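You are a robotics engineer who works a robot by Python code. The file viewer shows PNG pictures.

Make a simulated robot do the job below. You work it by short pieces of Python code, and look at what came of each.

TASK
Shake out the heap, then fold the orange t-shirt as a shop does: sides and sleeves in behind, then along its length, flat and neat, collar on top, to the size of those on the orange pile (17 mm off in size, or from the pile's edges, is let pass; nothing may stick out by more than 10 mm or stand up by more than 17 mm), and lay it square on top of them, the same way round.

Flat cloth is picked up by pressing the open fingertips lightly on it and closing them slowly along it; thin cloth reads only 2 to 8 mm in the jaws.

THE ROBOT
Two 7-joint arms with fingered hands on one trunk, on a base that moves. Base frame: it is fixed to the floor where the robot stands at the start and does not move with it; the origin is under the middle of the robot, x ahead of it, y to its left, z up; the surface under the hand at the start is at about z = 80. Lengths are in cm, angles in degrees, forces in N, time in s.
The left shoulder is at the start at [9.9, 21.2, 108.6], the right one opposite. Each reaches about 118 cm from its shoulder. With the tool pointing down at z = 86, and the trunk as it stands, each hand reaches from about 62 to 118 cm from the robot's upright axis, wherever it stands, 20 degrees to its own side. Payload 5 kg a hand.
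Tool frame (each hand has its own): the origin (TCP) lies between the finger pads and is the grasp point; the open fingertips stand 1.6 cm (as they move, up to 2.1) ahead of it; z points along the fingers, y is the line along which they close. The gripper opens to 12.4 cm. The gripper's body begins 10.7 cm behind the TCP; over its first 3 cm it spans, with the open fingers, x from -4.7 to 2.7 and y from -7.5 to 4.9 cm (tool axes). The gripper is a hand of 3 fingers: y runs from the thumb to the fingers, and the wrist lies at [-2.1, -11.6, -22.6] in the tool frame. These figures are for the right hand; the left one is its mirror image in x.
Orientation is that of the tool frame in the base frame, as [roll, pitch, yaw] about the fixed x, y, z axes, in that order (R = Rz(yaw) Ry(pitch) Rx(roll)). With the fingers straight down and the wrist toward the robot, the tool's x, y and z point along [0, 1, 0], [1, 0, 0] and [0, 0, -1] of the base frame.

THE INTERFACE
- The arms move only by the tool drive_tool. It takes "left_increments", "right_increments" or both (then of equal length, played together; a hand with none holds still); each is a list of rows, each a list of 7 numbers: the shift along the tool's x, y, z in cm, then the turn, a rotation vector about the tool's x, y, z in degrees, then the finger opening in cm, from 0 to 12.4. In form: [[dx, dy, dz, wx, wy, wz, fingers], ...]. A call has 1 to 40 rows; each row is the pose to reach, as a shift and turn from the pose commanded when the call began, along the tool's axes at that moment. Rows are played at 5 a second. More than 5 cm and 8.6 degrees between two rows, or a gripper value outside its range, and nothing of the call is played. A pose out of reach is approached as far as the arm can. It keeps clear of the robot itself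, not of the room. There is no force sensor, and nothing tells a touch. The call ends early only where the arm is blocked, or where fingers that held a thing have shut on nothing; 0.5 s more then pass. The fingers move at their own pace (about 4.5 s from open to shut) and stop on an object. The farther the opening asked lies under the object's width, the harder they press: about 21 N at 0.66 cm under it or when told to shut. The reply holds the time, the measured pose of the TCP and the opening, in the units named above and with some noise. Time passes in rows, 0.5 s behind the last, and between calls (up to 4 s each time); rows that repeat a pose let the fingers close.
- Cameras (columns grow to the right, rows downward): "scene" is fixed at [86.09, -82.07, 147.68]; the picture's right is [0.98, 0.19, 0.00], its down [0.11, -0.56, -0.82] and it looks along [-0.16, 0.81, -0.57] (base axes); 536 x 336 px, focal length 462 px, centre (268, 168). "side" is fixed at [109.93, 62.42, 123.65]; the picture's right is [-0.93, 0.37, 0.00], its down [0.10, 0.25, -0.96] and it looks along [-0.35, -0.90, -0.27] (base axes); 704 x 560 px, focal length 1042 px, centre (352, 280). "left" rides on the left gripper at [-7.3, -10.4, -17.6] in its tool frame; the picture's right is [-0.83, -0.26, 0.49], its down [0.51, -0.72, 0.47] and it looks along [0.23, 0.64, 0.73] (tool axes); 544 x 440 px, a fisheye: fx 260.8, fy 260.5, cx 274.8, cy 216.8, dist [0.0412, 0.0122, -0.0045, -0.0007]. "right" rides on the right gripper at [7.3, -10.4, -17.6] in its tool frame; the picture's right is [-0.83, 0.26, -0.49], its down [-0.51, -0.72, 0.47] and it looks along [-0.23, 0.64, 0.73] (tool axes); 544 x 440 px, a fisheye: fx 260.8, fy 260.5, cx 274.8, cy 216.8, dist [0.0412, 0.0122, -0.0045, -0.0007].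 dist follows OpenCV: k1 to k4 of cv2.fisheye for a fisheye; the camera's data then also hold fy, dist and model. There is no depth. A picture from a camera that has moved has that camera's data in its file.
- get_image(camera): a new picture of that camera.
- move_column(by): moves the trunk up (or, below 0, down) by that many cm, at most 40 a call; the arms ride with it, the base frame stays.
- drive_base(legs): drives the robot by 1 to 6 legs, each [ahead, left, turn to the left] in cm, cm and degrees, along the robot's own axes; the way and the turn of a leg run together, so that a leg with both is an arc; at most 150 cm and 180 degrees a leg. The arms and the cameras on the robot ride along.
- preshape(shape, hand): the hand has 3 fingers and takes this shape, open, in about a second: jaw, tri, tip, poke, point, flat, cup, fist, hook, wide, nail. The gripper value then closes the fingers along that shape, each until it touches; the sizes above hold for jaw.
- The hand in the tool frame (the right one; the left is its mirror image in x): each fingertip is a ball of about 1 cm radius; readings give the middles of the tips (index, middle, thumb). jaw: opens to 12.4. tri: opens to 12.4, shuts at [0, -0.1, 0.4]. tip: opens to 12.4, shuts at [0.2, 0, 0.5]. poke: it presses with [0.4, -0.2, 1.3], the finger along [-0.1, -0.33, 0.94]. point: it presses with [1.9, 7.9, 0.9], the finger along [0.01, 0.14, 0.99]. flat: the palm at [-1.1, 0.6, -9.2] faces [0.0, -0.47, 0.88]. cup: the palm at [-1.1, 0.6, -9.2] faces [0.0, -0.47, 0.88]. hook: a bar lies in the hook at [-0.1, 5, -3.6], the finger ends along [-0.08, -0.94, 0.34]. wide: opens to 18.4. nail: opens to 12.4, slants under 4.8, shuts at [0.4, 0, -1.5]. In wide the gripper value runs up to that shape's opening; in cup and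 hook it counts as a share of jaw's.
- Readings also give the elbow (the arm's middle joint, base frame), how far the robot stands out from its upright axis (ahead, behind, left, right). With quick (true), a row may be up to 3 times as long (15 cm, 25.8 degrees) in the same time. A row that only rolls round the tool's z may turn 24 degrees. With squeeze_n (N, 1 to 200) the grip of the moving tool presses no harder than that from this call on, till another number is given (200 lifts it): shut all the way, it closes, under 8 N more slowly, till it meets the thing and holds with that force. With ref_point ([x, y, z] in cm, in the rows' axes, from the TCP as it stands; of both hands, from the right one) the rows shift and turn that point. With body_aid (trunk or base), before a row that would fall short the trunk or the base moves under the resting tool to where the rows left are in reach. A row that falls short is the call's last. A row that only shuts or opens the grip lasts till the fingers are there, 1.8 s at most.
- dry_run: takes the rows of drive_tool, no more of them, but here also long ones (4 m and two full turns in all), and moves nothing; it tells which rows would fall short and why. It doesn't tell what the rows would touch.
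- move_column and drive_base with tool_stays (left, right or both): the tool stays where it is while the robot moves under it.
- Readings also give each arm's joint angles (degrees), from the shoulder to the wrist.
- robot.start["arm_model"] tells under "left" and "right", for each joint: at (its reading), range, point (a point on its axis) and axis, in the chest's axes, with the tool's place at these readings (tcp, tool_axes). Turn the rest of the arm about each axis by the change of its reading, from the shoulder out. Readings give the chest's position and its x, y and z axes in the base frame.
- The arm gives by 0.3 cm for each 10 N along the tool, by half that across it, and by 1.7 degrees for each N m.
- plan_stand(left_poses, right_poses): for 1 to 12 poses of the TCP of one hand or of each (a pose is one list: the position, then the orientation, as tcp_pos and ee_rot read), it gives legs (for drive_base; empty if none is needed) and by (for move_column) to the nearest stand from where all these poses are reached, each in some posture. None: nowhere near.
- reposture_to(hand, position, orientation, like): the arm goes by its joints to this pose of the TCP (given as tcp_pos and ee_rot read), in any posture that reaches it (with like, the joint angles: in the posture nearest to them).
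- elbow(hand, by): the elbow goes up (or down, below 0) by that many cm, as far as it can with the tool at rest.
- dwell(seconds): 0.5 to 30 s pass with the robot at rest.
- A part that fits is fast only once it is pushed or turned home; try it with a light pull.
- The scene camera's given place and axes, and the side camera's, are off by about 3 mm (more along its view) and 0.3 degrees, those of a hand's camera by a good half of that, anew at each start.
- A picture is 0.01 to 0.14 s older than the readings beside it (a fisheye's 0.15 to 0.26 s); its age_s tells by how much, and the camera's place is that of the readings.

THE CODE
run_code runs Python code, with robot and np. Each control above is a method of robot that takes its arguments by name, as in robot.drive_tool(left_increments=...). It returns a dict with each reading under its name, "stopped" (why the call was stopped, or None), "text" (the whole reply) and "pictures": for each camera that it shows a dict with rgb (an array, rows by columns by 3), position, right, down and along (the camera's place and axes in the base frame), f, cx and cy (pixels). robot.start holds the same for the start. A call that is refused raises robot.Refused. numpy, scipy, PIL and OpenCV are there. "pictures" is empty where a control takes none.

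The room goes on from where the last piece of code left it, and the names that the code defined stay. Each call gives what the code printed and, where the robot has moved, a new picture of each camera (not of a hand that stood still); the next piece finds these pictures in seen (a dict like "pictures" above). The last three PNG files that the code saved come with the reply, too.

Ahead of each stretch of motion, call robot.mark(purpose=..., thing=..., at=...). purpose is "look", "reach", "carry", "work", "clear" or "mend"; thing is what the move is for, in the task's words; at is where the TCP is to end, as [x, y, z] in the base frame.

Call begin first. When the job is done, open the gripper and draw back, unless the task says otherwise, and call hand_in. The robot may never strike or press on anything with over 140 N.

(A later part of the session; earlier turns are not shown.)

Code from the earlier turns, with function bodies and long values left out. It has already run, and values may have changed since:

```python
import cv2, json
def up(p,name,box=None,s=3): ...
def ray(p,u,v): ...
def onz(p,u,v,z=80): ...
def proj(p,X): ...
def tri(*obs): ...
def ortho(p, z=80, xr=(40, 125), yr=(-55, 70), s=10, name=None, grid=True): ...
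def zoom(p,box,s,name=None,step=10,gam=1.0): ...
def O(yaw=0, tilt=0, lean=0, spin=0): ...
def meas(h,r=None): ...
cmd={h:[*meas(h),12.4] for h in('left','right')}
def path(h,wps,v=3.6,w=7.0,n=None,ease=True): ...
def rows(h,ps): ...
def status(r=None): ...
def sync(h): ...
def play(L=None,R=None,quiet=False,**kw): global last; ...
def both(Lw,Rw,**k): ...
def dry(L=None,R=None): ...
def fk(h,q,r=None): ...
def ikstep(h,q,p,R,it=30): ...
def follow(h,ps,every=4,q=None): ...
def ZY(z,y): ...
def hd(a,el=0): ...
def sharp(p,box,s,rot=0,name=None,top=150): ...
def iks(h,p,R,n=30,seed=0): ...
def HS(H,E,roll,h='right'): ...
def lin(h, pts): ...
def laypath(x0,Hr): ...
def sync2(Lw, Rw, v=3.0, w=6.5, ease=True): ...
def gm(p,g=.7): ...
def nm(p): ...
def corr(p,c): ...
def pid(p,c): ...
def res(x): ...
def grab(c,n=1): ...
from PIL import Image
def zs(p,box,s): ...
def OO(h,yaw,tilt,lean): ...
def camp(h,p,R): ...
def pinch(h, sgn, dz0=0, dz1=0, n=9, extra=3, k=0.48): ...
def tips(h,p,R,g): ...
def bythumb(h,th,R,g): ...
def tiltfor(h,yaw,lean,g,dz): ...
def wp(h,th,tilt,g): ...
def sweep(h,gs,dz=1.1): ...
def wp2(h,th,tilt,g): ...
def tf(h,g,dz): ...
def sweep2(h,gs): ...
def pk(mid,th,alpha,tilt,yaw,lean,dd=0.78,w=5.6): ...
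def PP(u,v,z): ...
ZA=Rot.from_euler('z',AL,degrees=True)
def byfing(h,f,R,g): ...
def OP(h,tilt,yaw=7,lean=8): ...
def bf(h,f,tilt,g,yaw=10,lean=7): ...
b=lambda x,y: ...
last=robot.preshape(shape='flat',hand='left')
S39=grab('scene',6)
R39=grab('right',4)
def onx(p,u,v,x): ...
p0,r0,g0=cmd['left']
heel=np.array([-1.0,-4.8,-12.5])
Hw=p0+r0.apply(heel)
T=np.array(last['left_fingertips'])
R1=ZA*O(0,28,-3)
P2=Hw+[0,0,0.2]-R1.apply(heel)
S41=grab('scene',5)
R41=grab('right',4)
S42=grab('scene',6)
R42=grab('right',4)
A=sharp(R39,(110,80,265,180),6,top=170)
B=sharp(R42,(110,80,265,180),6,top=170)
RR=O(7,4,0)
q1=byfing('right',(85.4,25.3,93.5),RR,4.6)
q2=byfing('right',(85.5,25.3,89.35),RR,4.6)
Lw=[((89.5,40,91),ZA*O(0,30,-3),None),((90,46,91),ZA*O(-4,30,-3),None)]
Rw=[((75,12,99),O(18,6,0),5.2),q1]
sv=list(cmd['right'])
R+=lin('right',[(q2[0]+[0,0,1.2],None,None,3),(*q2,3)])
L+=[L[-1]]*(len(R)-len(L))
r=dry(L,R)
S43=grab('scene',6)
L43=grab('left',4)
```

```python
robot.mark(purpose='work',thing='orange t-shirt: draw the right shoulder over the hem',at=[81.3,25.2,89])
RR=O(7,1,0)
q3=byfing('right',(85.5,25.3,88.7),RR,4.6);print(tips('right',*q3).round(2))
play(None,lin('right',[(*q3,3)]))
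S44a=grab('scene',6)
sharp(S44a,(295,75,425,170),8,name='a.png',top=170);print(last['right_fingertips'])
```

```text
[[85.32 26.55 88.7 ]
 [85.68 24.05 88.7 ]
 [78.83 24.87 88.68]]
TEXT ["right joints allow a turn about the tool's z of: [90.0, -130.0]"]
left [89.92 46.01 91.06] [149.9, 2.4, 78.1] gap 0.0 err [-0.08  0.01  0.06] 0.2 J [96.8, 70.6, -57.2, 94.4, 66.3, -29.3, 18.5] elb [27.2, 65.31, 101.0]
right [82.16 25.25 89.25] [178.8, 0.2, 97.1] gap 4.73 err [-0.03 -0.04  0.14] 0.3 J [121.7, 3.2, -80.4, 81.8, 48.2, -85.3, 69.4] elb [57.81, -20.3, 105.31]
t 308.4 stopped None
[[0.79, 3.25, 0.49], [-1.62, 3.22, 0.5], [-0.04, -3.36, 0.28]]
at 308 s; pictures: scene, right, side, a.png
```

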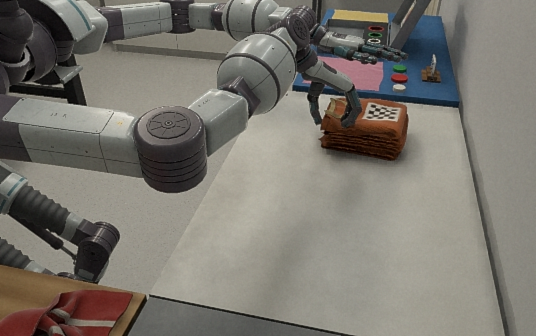

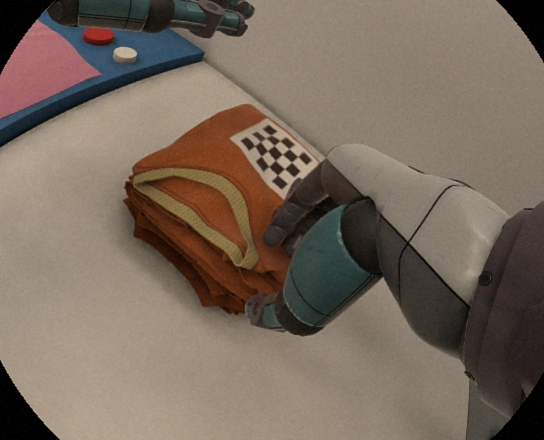

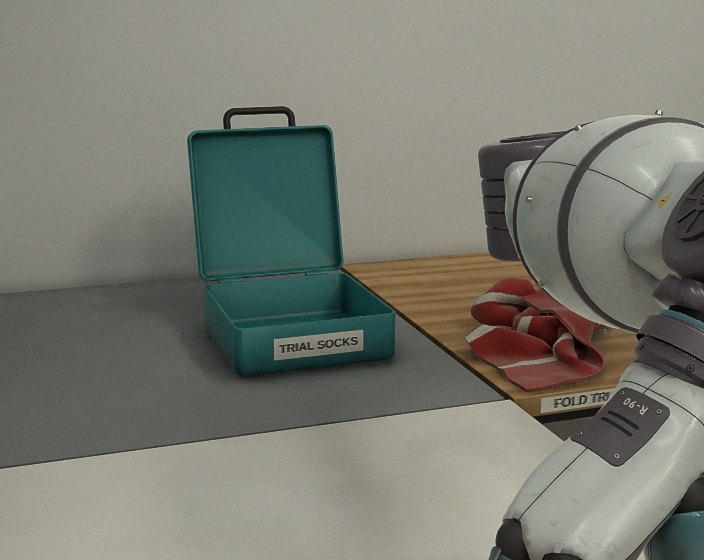

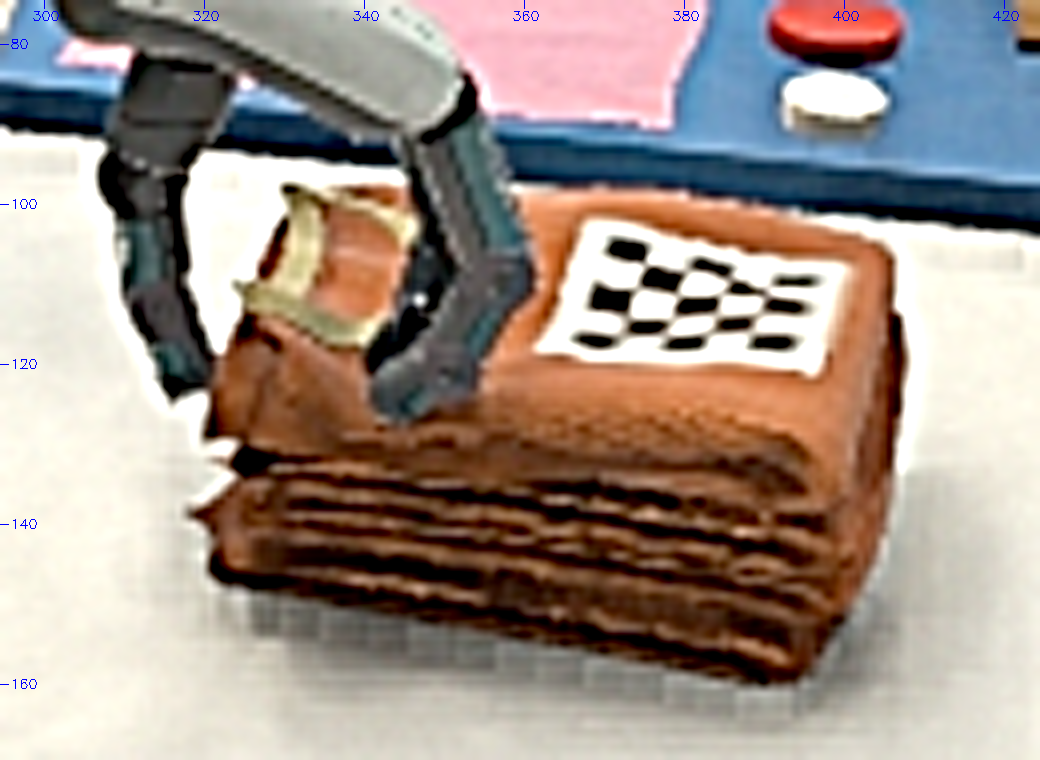

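```python
th=tips('right',*cmd['right'])[2]
seq=[bythumb('right',th+[0,0,0.05],O(7,t,0),g) for t,g in zip([1,1,1,1,1,1,1],[4.25,3.9,3.55,3.2,2.85,2.85,2.85])]
play(None,seq)
S44=grab('scene',6);R44=grab('right',4);L44=grab('left',4)
A=sharp(S44a,(305,88,420,145),9,top=170);B=sharp(S44,(305,88,420,145),9,top=170);Image.fromarray(np.vstack([A,B])).save('a.png')
sharp(R44,(110,90,330,330),4,name='b.png',top=170);print(last['right_fingertips'])
```

```text
TEXT ["right joints allow a turn about the tool's z of: [90.0, -140.0]"]
left [89.93 46.   91.06] [149.9, 2.4, 78.0] gap 0.0 err [-0.07  0.    0.06] 0.2 J [96.8, 70.6, -57.2, 94.4, 66.3, -29.3, 18.4] elb [27.2, 65.31, 101.0]
right [81.35 25.17 89.21] [178.8, 0.2, 97.1] gap 2.32 err [ 0.02 -0.01  0.06] 0.3 J [121.5, 3.5, -80.3, 83.3, 48.1, -86.0, 70.2] elb [57.81, -20.58, 105.11]
t 310.3 stopped None
[[0.88, 1.8, 0.35], [-1.53, 2.02, 0.43], [-0.05, -1.93, 0.26]]
at 310 s; pictures: scene, right, side, a.png, b.png
```

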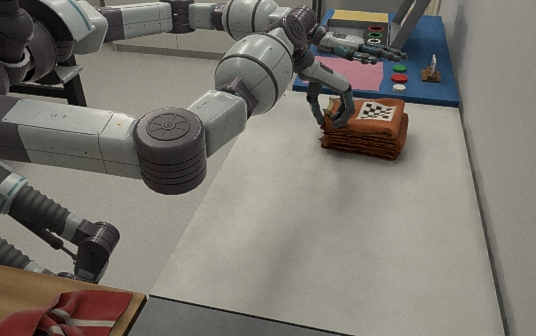

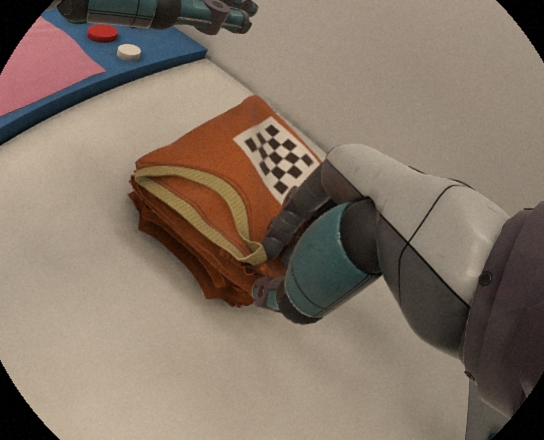

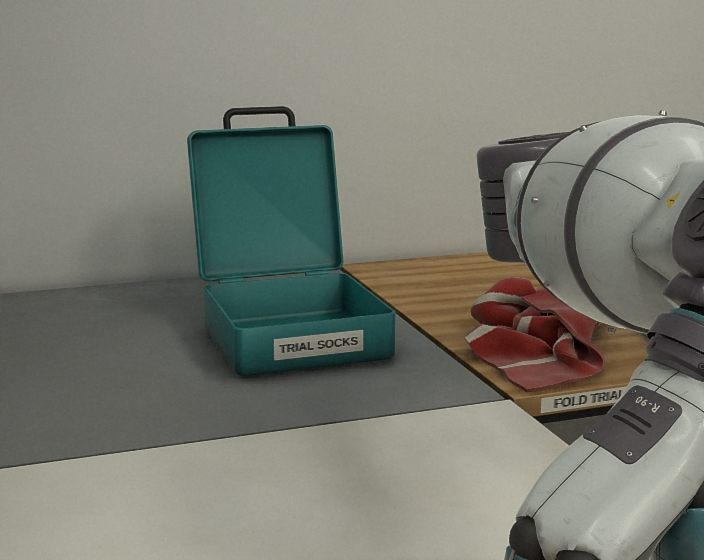

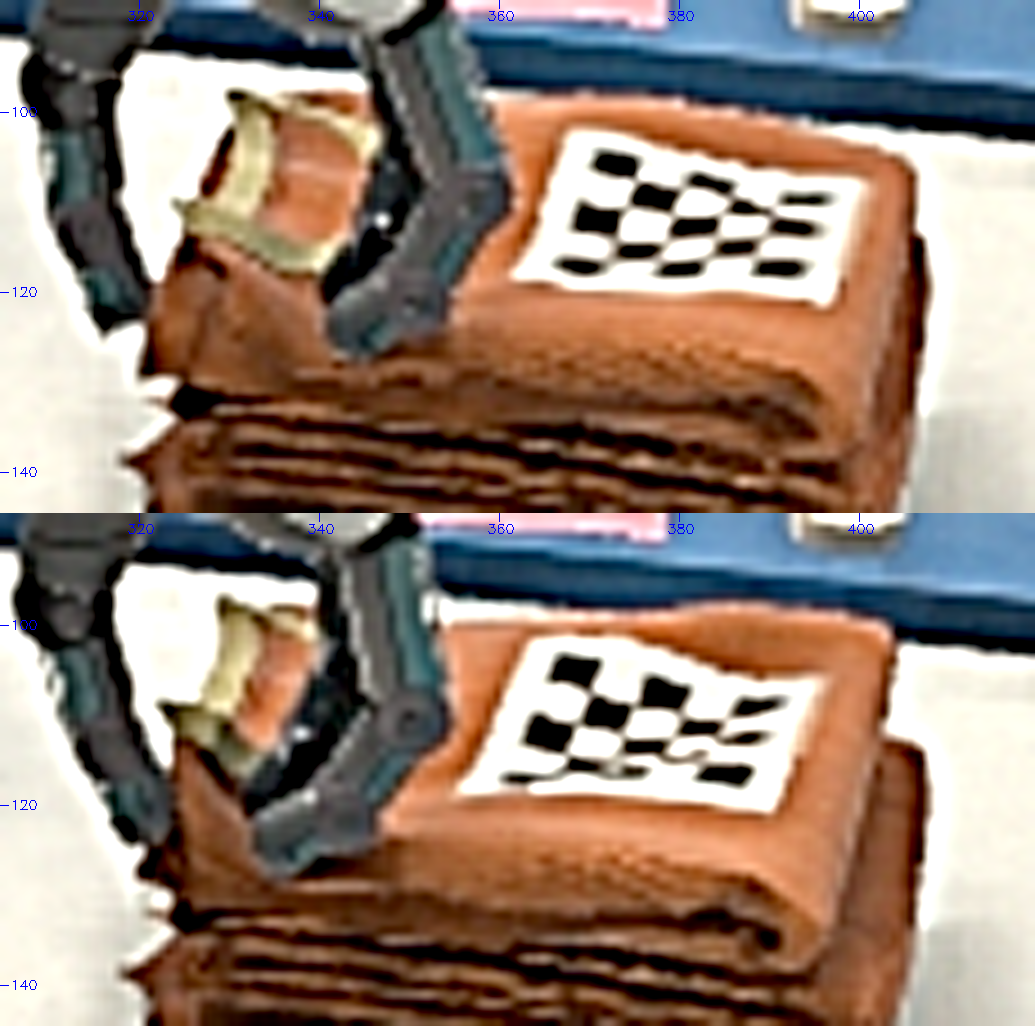

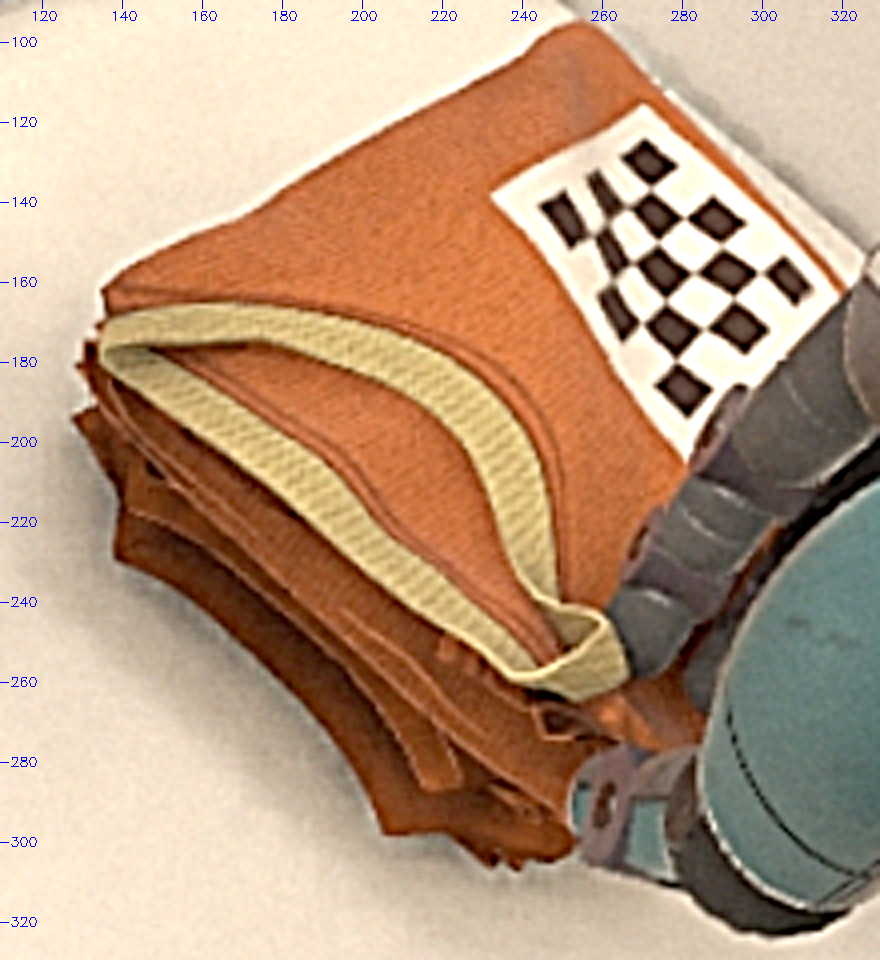

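```python
robot.mark(purpose='clear',thing='orange t-shirt: right shoulder',at=[79,22,97])
T=tips('right',*cmd['right']);F=(T[0]+T[1])/2
seq=lin('right',[(*byfing('right',F+[-.2,0,0.25],O(7,1,0),4.4),4),(*byfing('right',F+[-.6,0,2.5],O(7,1,0),4.6),3),(*byfing('right',F+[-1,-1.5,8],O(10,0,0),4.6),4)])
play(None,seq)
S45=grab('scene',6);R45=grab('right',4);L45=grab('left',4)
A=sharp(S42,(305,88,420,145),9,top=170);B=sharp(S45,(305,88,420,145),9,top=170);Image.fromarray(np.vstack([A,B])).save('a.png')
sharp(R45,(120,110,320,320),5,name='b.png',top=170)
ims=[ortho(gm(p),z,(75,106),(18,44),20) for p,z in ((R45,87),(R45,89.2))]
Image.fromarray(np.hstack(ims)).save('c.png')
```

```text
TEXT ["right joints allow a turn about the tool's z of: [100.0, -140.0]"]
left [89.93 46.01 91.04] [149.9, 2.4, 78.1] gap 0.0 err [-0.07  0.01  0.04] 0.2 J [96.8, 70.6, -57.2, 94.4, 66.3, -29.3, 18.5] elb [27.2, 65.31, 101.0]
right [79.43 23.42 97.14] [-179.9, 0.2, 100.0] gap 4.62 err [-0.04  0.02 -0.05] 0.2 J [126.3, 5.6, -76.4, 86.3, 54.6, -89.8, 66.3] elb [57.89, -22.4, 109.41]
t 313.0 stopped None
at 313 s; pictures: scene, right, side, a.png, b.png, c.png
```

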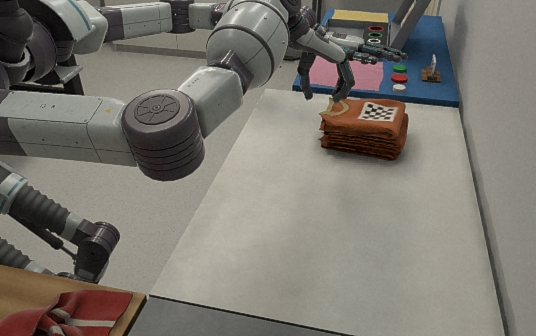

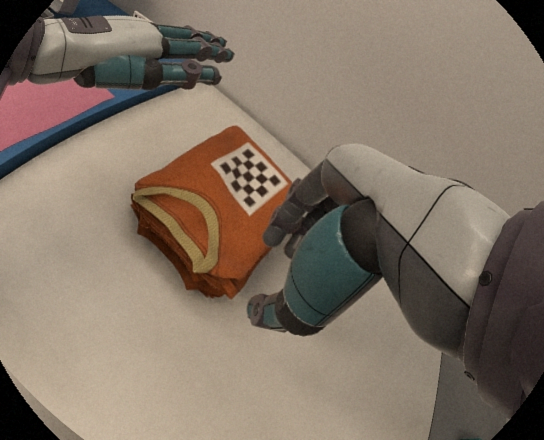

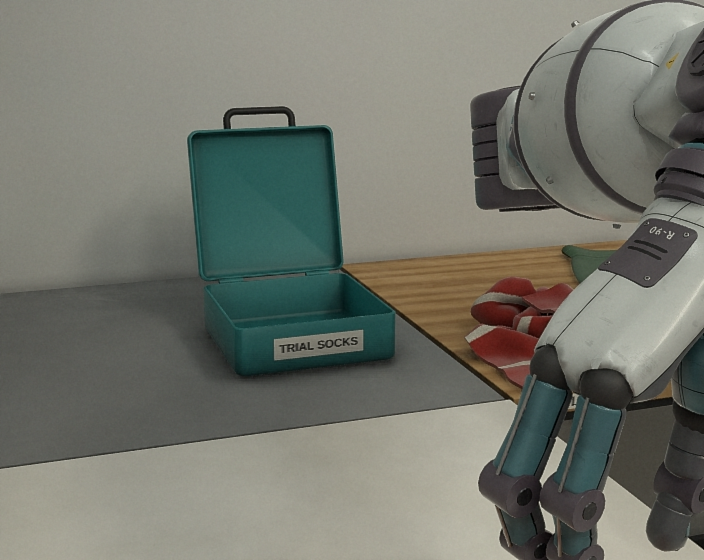

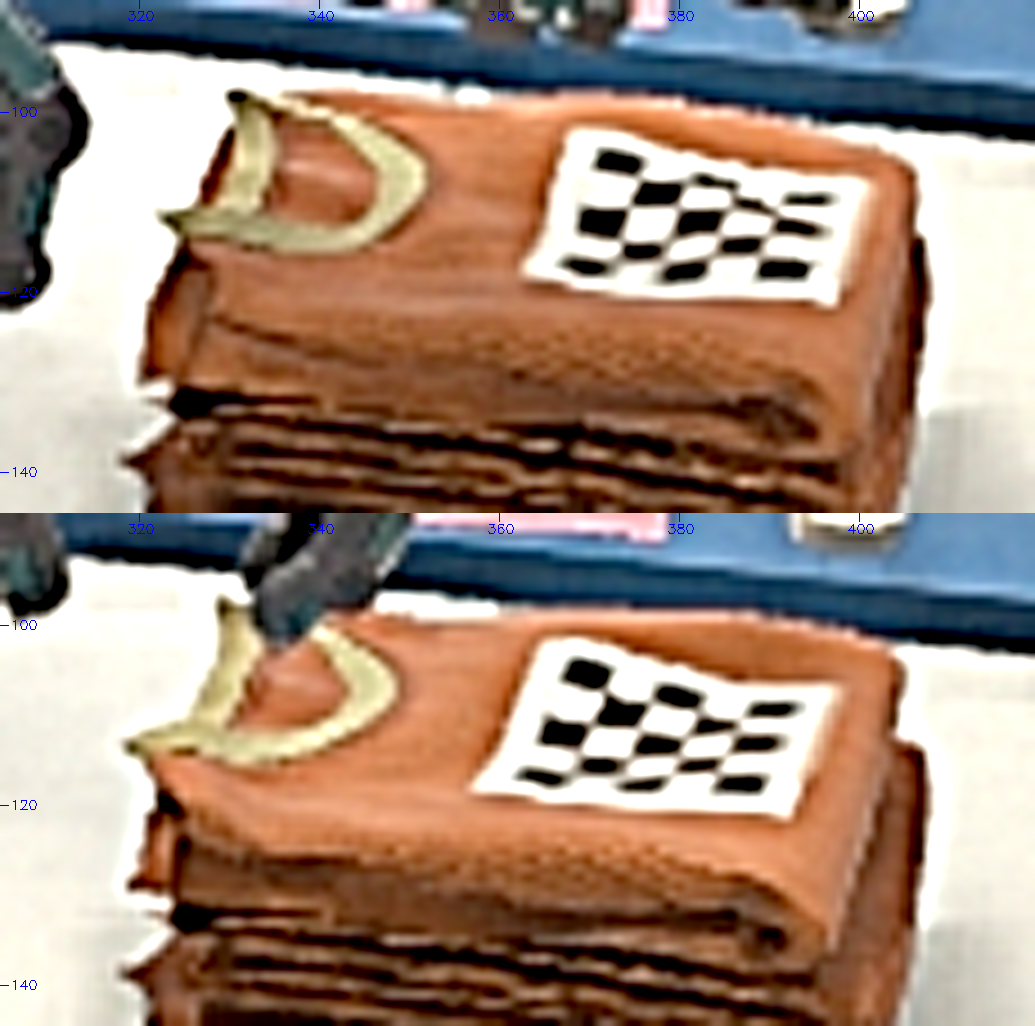

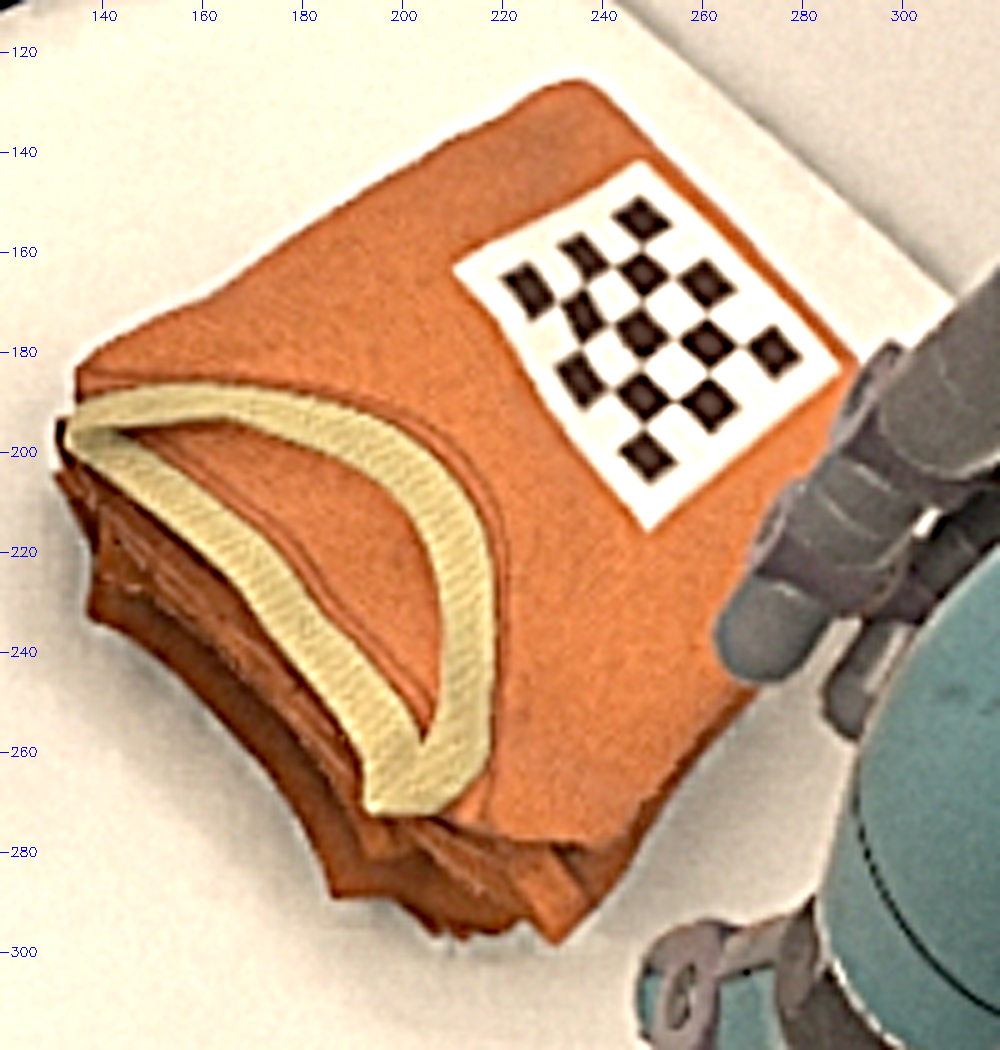

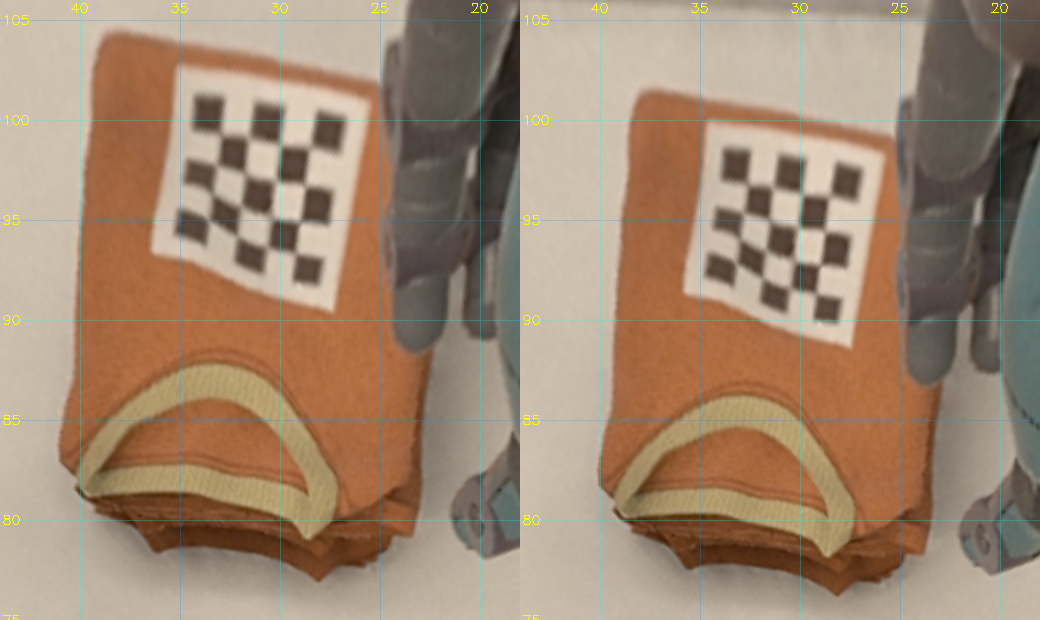

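```python
RF=ZA*O(0,28,-3)
Pc=np.array([88.3,30.8,80.4])
Rw=[((75,12,100),O(18,5,0),5),((72,2,100),O(25,8,0),6)]
Lw=[((89.8,44,91),None,None),((88.8,34,89),RF,None),(Pc+[0,0,4.2],RF,None)]
L,R=sync2(Lw,[Rw[0],Rw[1],Rw[1]],v=2.8)
sv=list(cmd['left']);cmd['left']=list(L[-1]);L+=lin('left',[(Pc+[0,0,1.2],None,None,3),(Pc,None,None,3)]);cmd['left']=sv
R+=[R[-1]]*(len(L)-len(R))
print([round(float(np.linalg.norm(camp('left',*l[:2])-camp('right',*r[:2]))),1) for l,r in zip(L,R)])
r=dry(L,R)
if 'every row is in reach' in r['text']:
    robot.mark(purpose='reach',thing='folded orange t-shirt: square it on the pile',at=list(Pc))
    play(L,R)
S46a=grab('scene',6);R46a=grab('right',4)
sharp(S46a,(295,75,425,170),8,name='a.png',top=170);sharp(R46a,(60,50,300,220),4,name='b.png',top=170)
```

```text
[20.4, 22.0, 24.6, 27.1, 29.5, 31.6, 33.1, 34.0, 34.1, 33.3, 33.1, 33.3, 33.4, 34.1, 34.7, 35.4, 35.6, 35.9, 36.2]
every row is in reach
left fingertips at the last pose, as now bent (base frame): [[97.1, 28.3, 88.7], [98.9, 31.2, 88.6], [90.9, 25.7, 89.0]]
right fingertips at the last pose, as now bent (base frame): [[74.6, 4.2, 99.9], [75.7, 2.0, 99.9], [69.0, 0.6, 99.2]]
TEXT ["left joints allow a turn about the tool's z of: [20.0, -140.0]", "right joints allow a turn about the tool's z of: [120.0, -210.0]"]
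left [88.23 30.78 80.53] [151.9, 2.8, 82.1] gap 0.0 err [-0.07 -0.02  0.13] 0.2 J [86.1, 60.3, -55.3, 105.2, 28.4, -40.1, 52.1] elb [31.3, 61.29, 93.3]
right [71.97  1.99 99.97] [172.1, 0.1, 115.0] gap 5.89 err [-0.03 -0.01 -0.03] 0.1 J [122.0, 36.8, -69.3, 118.4, 59.1, -81.3, 53.8] elb [50.21, -47.1, 107.0]
t 317.2 stopped None
at 318 s; pictures: scene, right, left, side, a.png, b.png
```

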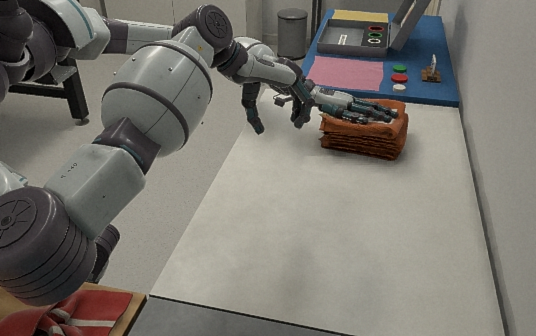

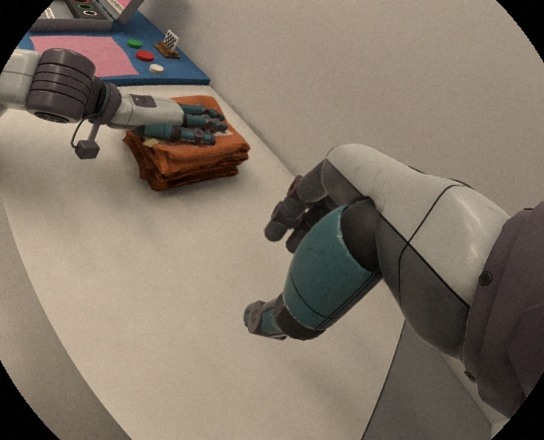

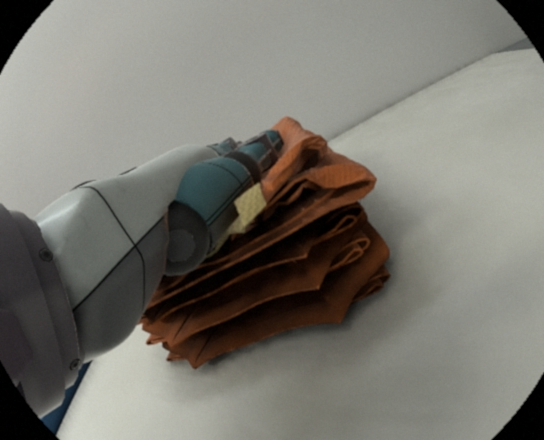

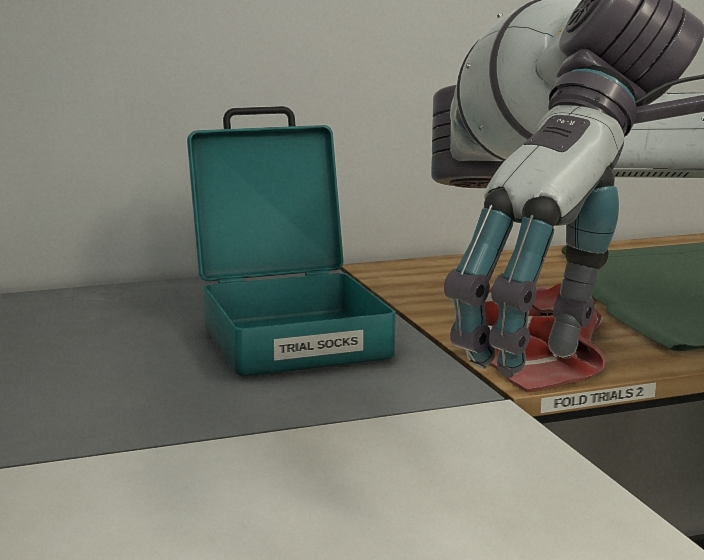

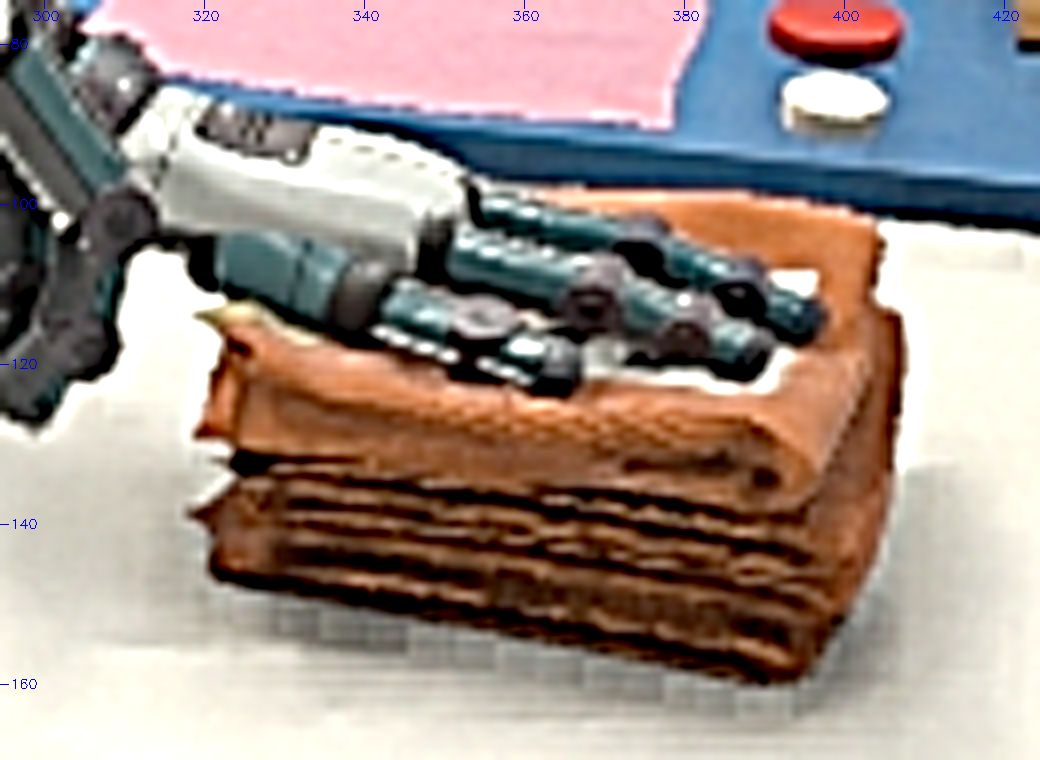

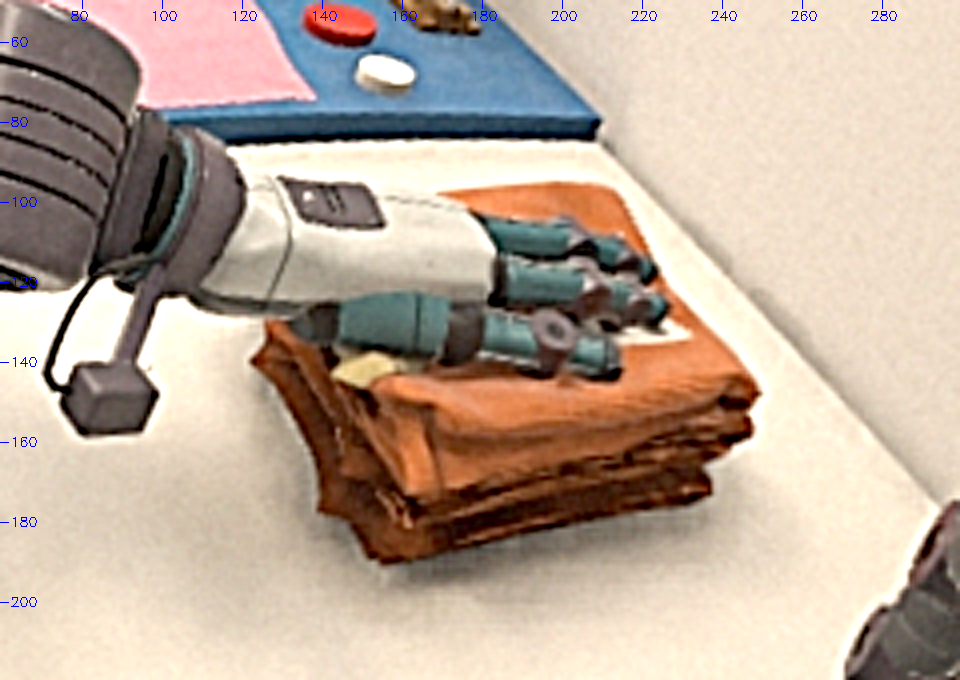

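```python
S50=grab('scene',6);R50=grab('right',4);D50=grab('side',3)
a=sharp(S50,(295,75,425,170),8,name='a.png')
b=sharp(R50,(110,60,300,200),6,name='b.png')
Image.fromarray(D50['rgb']).save('c.png')
```

```text
at 318 s; pictures: a.png, b.png, c.png
```

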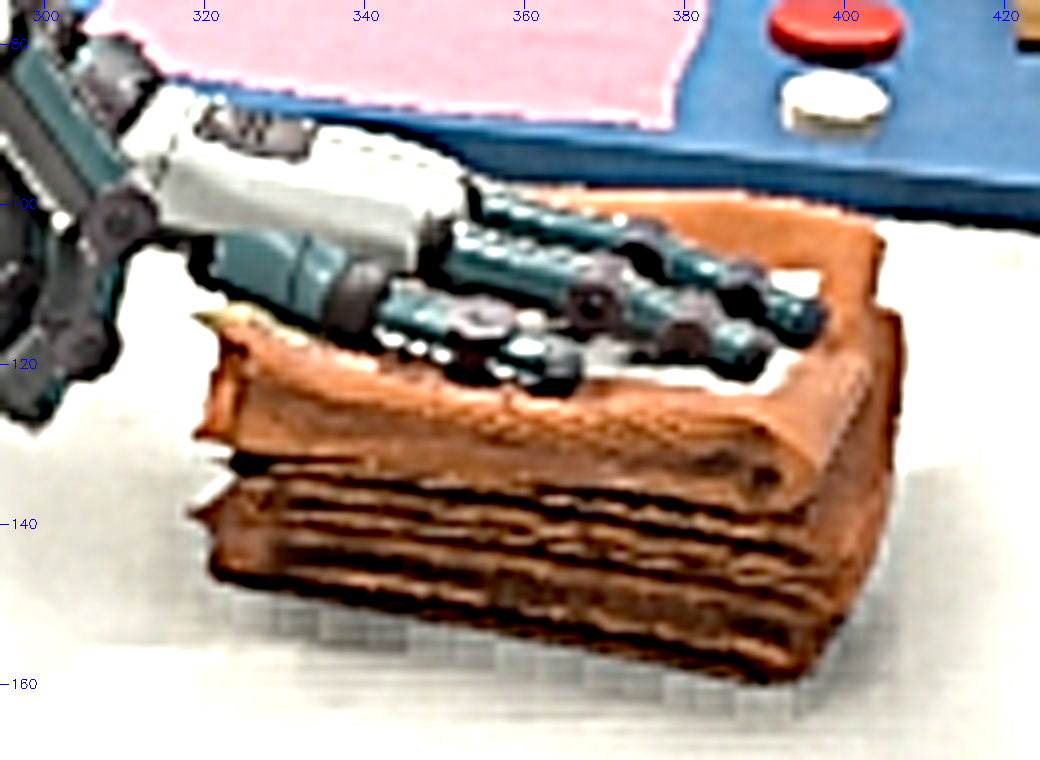

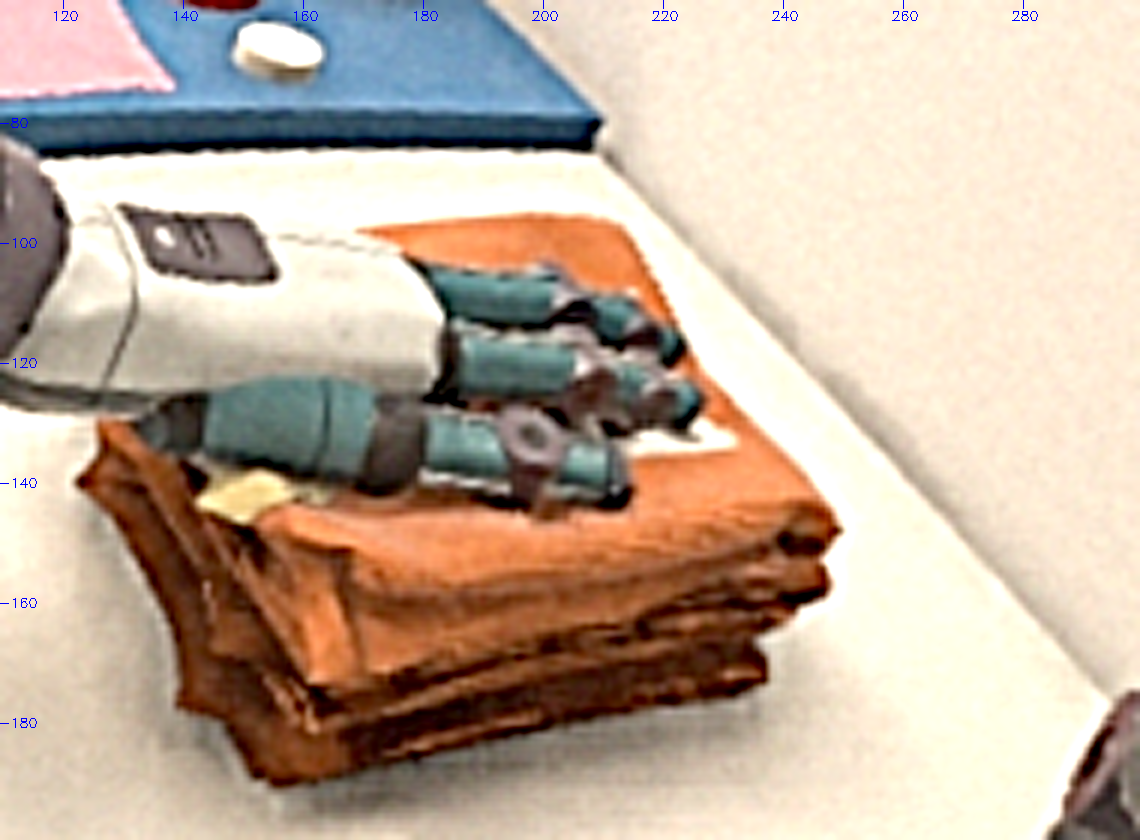

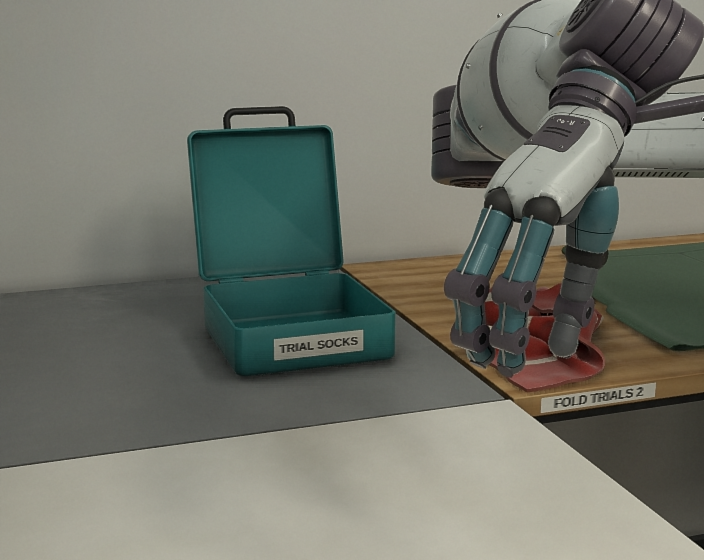

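```python
robot.mark(purpose='work',thing='orange t-shirt: slide it square on the pile',at=[89.4,31.1,80.3])
play(lin('left',[((88.6,30.9,80.3),None,None,1),((89.4,31.1,80.3),None,None,3)]))
S51=grab('scene',6);R51=grab('right',4)
a=sharp(S51,(295,75,425,170),8,name='a.png')
b=sharp(R51,(110,60,300,200),6,name='b.png')
```

```text
TEXT ["left joints allow a turn about the tool's z of: [20.0, -140.0]"]
left [89.34 31.06 80.51] [151.6, 2.8, 81.9] gap 11.89 err [-0.06 -0.04  0.21] 0.4 J [86.6, 59.5, -55.3, 103.3, 28.9, -39.1, 51.0] elb [31.9, 60.9, 93.1]
right [71.96  1.99 99.99] [172.1, 0.2, 115.0] gap 5.89 err [-0.04 -0.01 -0.01] 0.2 J [122.0, 36.8, -69.3, 118.4, 59.1, -81.3, 53.8] elb [50.21, -47.1, 107.0]
t 319.4 stopped None
at 319 s; pictures: scene, left, side, a.png, b.png
```

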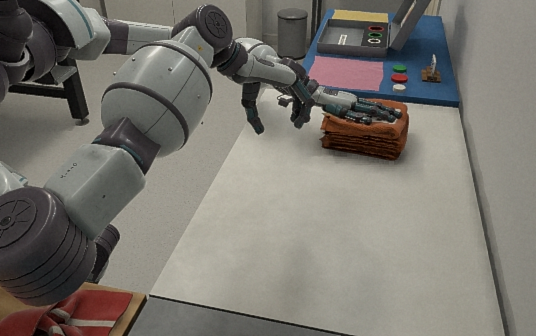

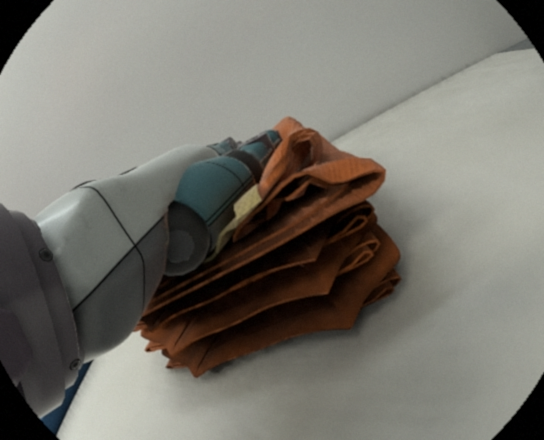

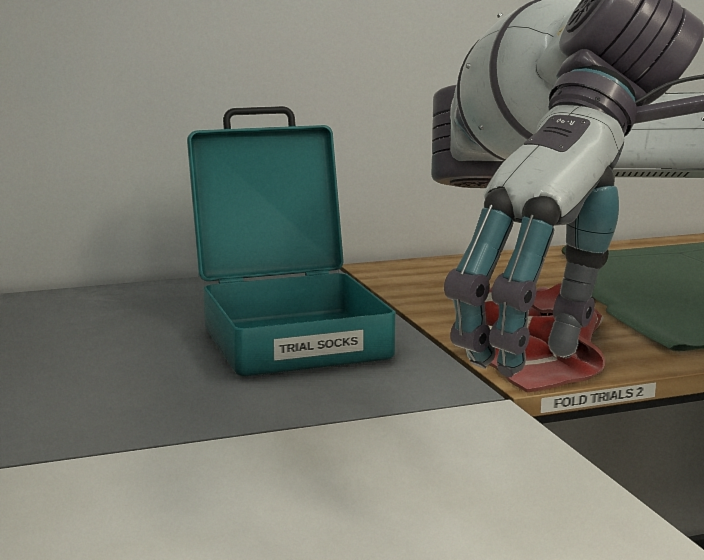

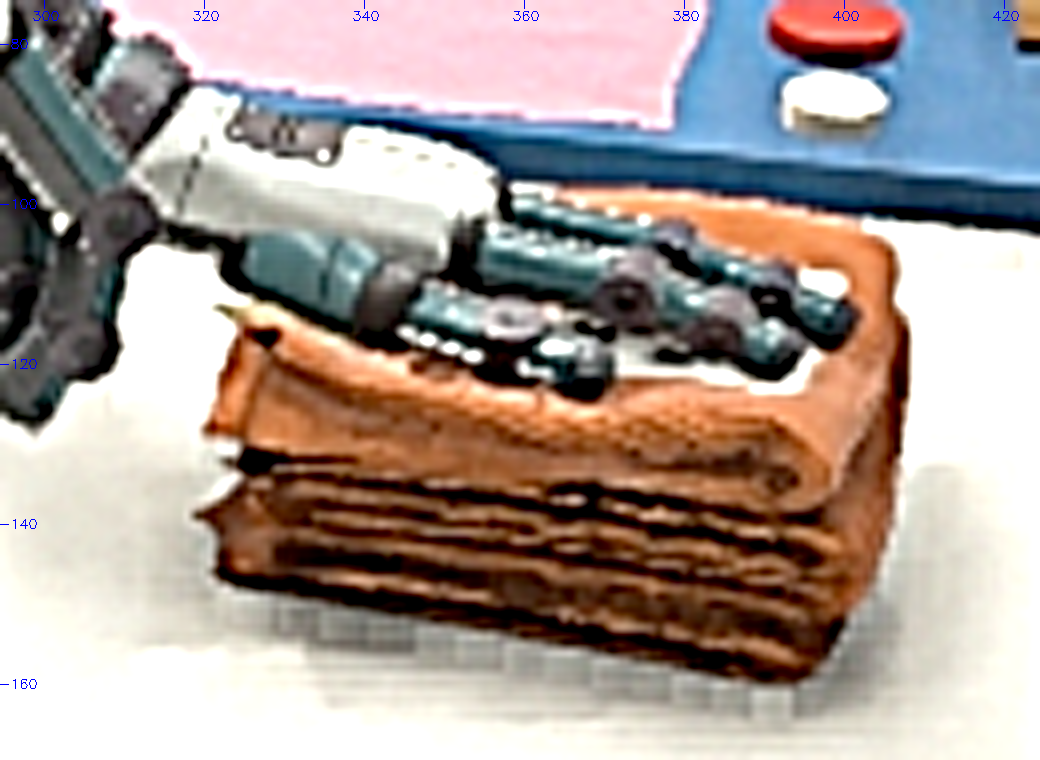

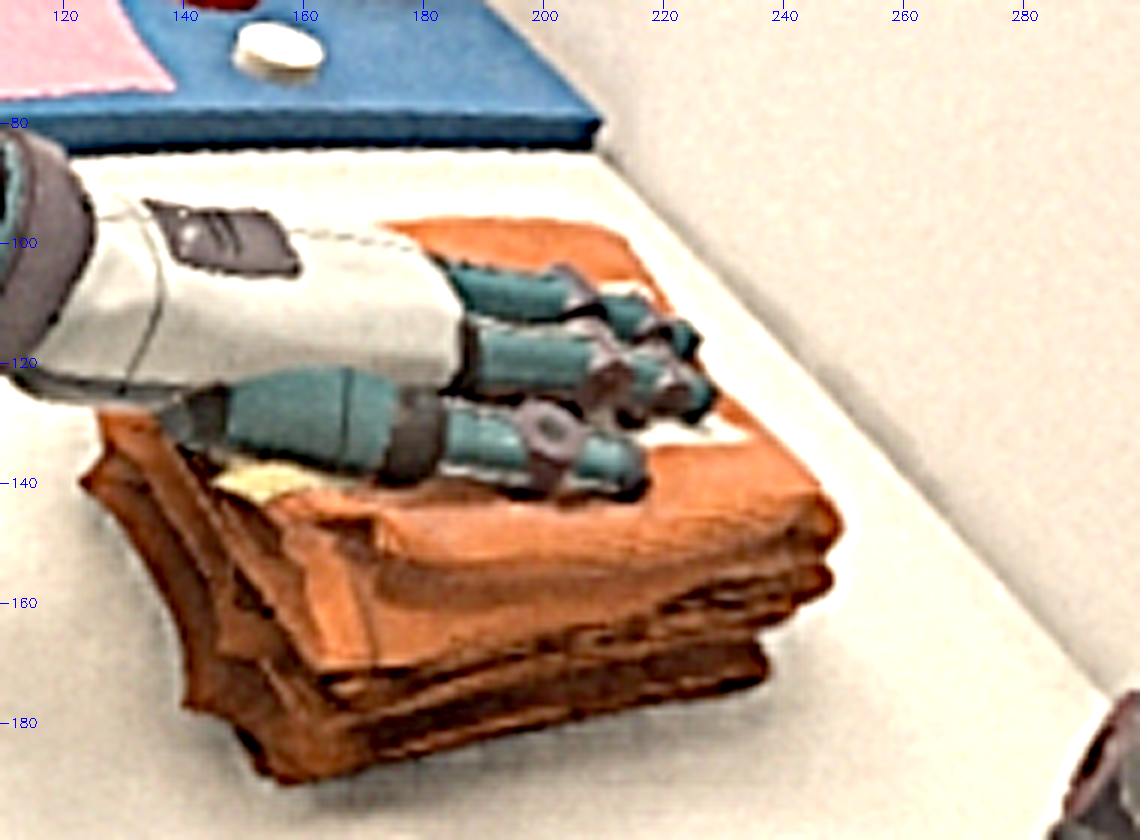

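```python
L51=grab('left',4)
def shift(p,q,box):
    a=cv2.cvtColor(p['rgb'][box[1]:box[3],box[0]:box[2]],cv2.COLOR_RGB2GRAY).astype(np.float32)
    b=cv2.cvtColor(q['rgb'][box[1]:box[3],box[0]:box[2]],cv2.COLOR_RGB2GRAY).astype(np.float32)
    W=np.eye(2,3,dtype=np.float32)
    try:
        cc,W=cv2.findTransformECC(a,b,W,cv2.MOTION_TRANSLATION,(3,100,1e-5),None,1)
        return np.round(W[:,2],2),round(cc,3)
    except Exception as e: return 'fail'
for n,box in dict(pile_near=(312,134,335,152),pile_far=(385,145,408,165),ref=(385,72,415,92),fold=(385,122,402,140),pilefarL=(402,112,414,140)).items():
    print(n,shift(S50,S51,box),shift(S39,S51,box))
a=sharp(L51,(120,100,420,390),4,name='a.png',top=130)
b=np.vstack([sharp(S50,(305,88,420,165),8),sharp(S51,(305,88,420,165),8)]);Image.fromarray(b).save('b.png')
```

```text
pile_near (array([0.74, 0.13], dtype=float32), 0.992) (array([0.66, 0.04], dtype=float32), 0.991)
pile_far (array([ 0.84, -0.05], dtype=float32), 0.987) (array([ 0.78, -0.05], dtype=float32), 0.988)
ref (array([ 0., -0.], dtype=float32), 1.0) (array([0.01, 0.01], dtype=float32), 0.999)
fold (array([3.07, 0.03], dtype=float32), 0.962) (array([-0.76, -1.15], dtype=float32), 0.882)
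pilefarL (array([0.73, 0.21], dtype=float32), 0.975) (array([0.65, 0.05], dtype=float32), 0.985)
at 319 s; pictures: a.png, b.png
```

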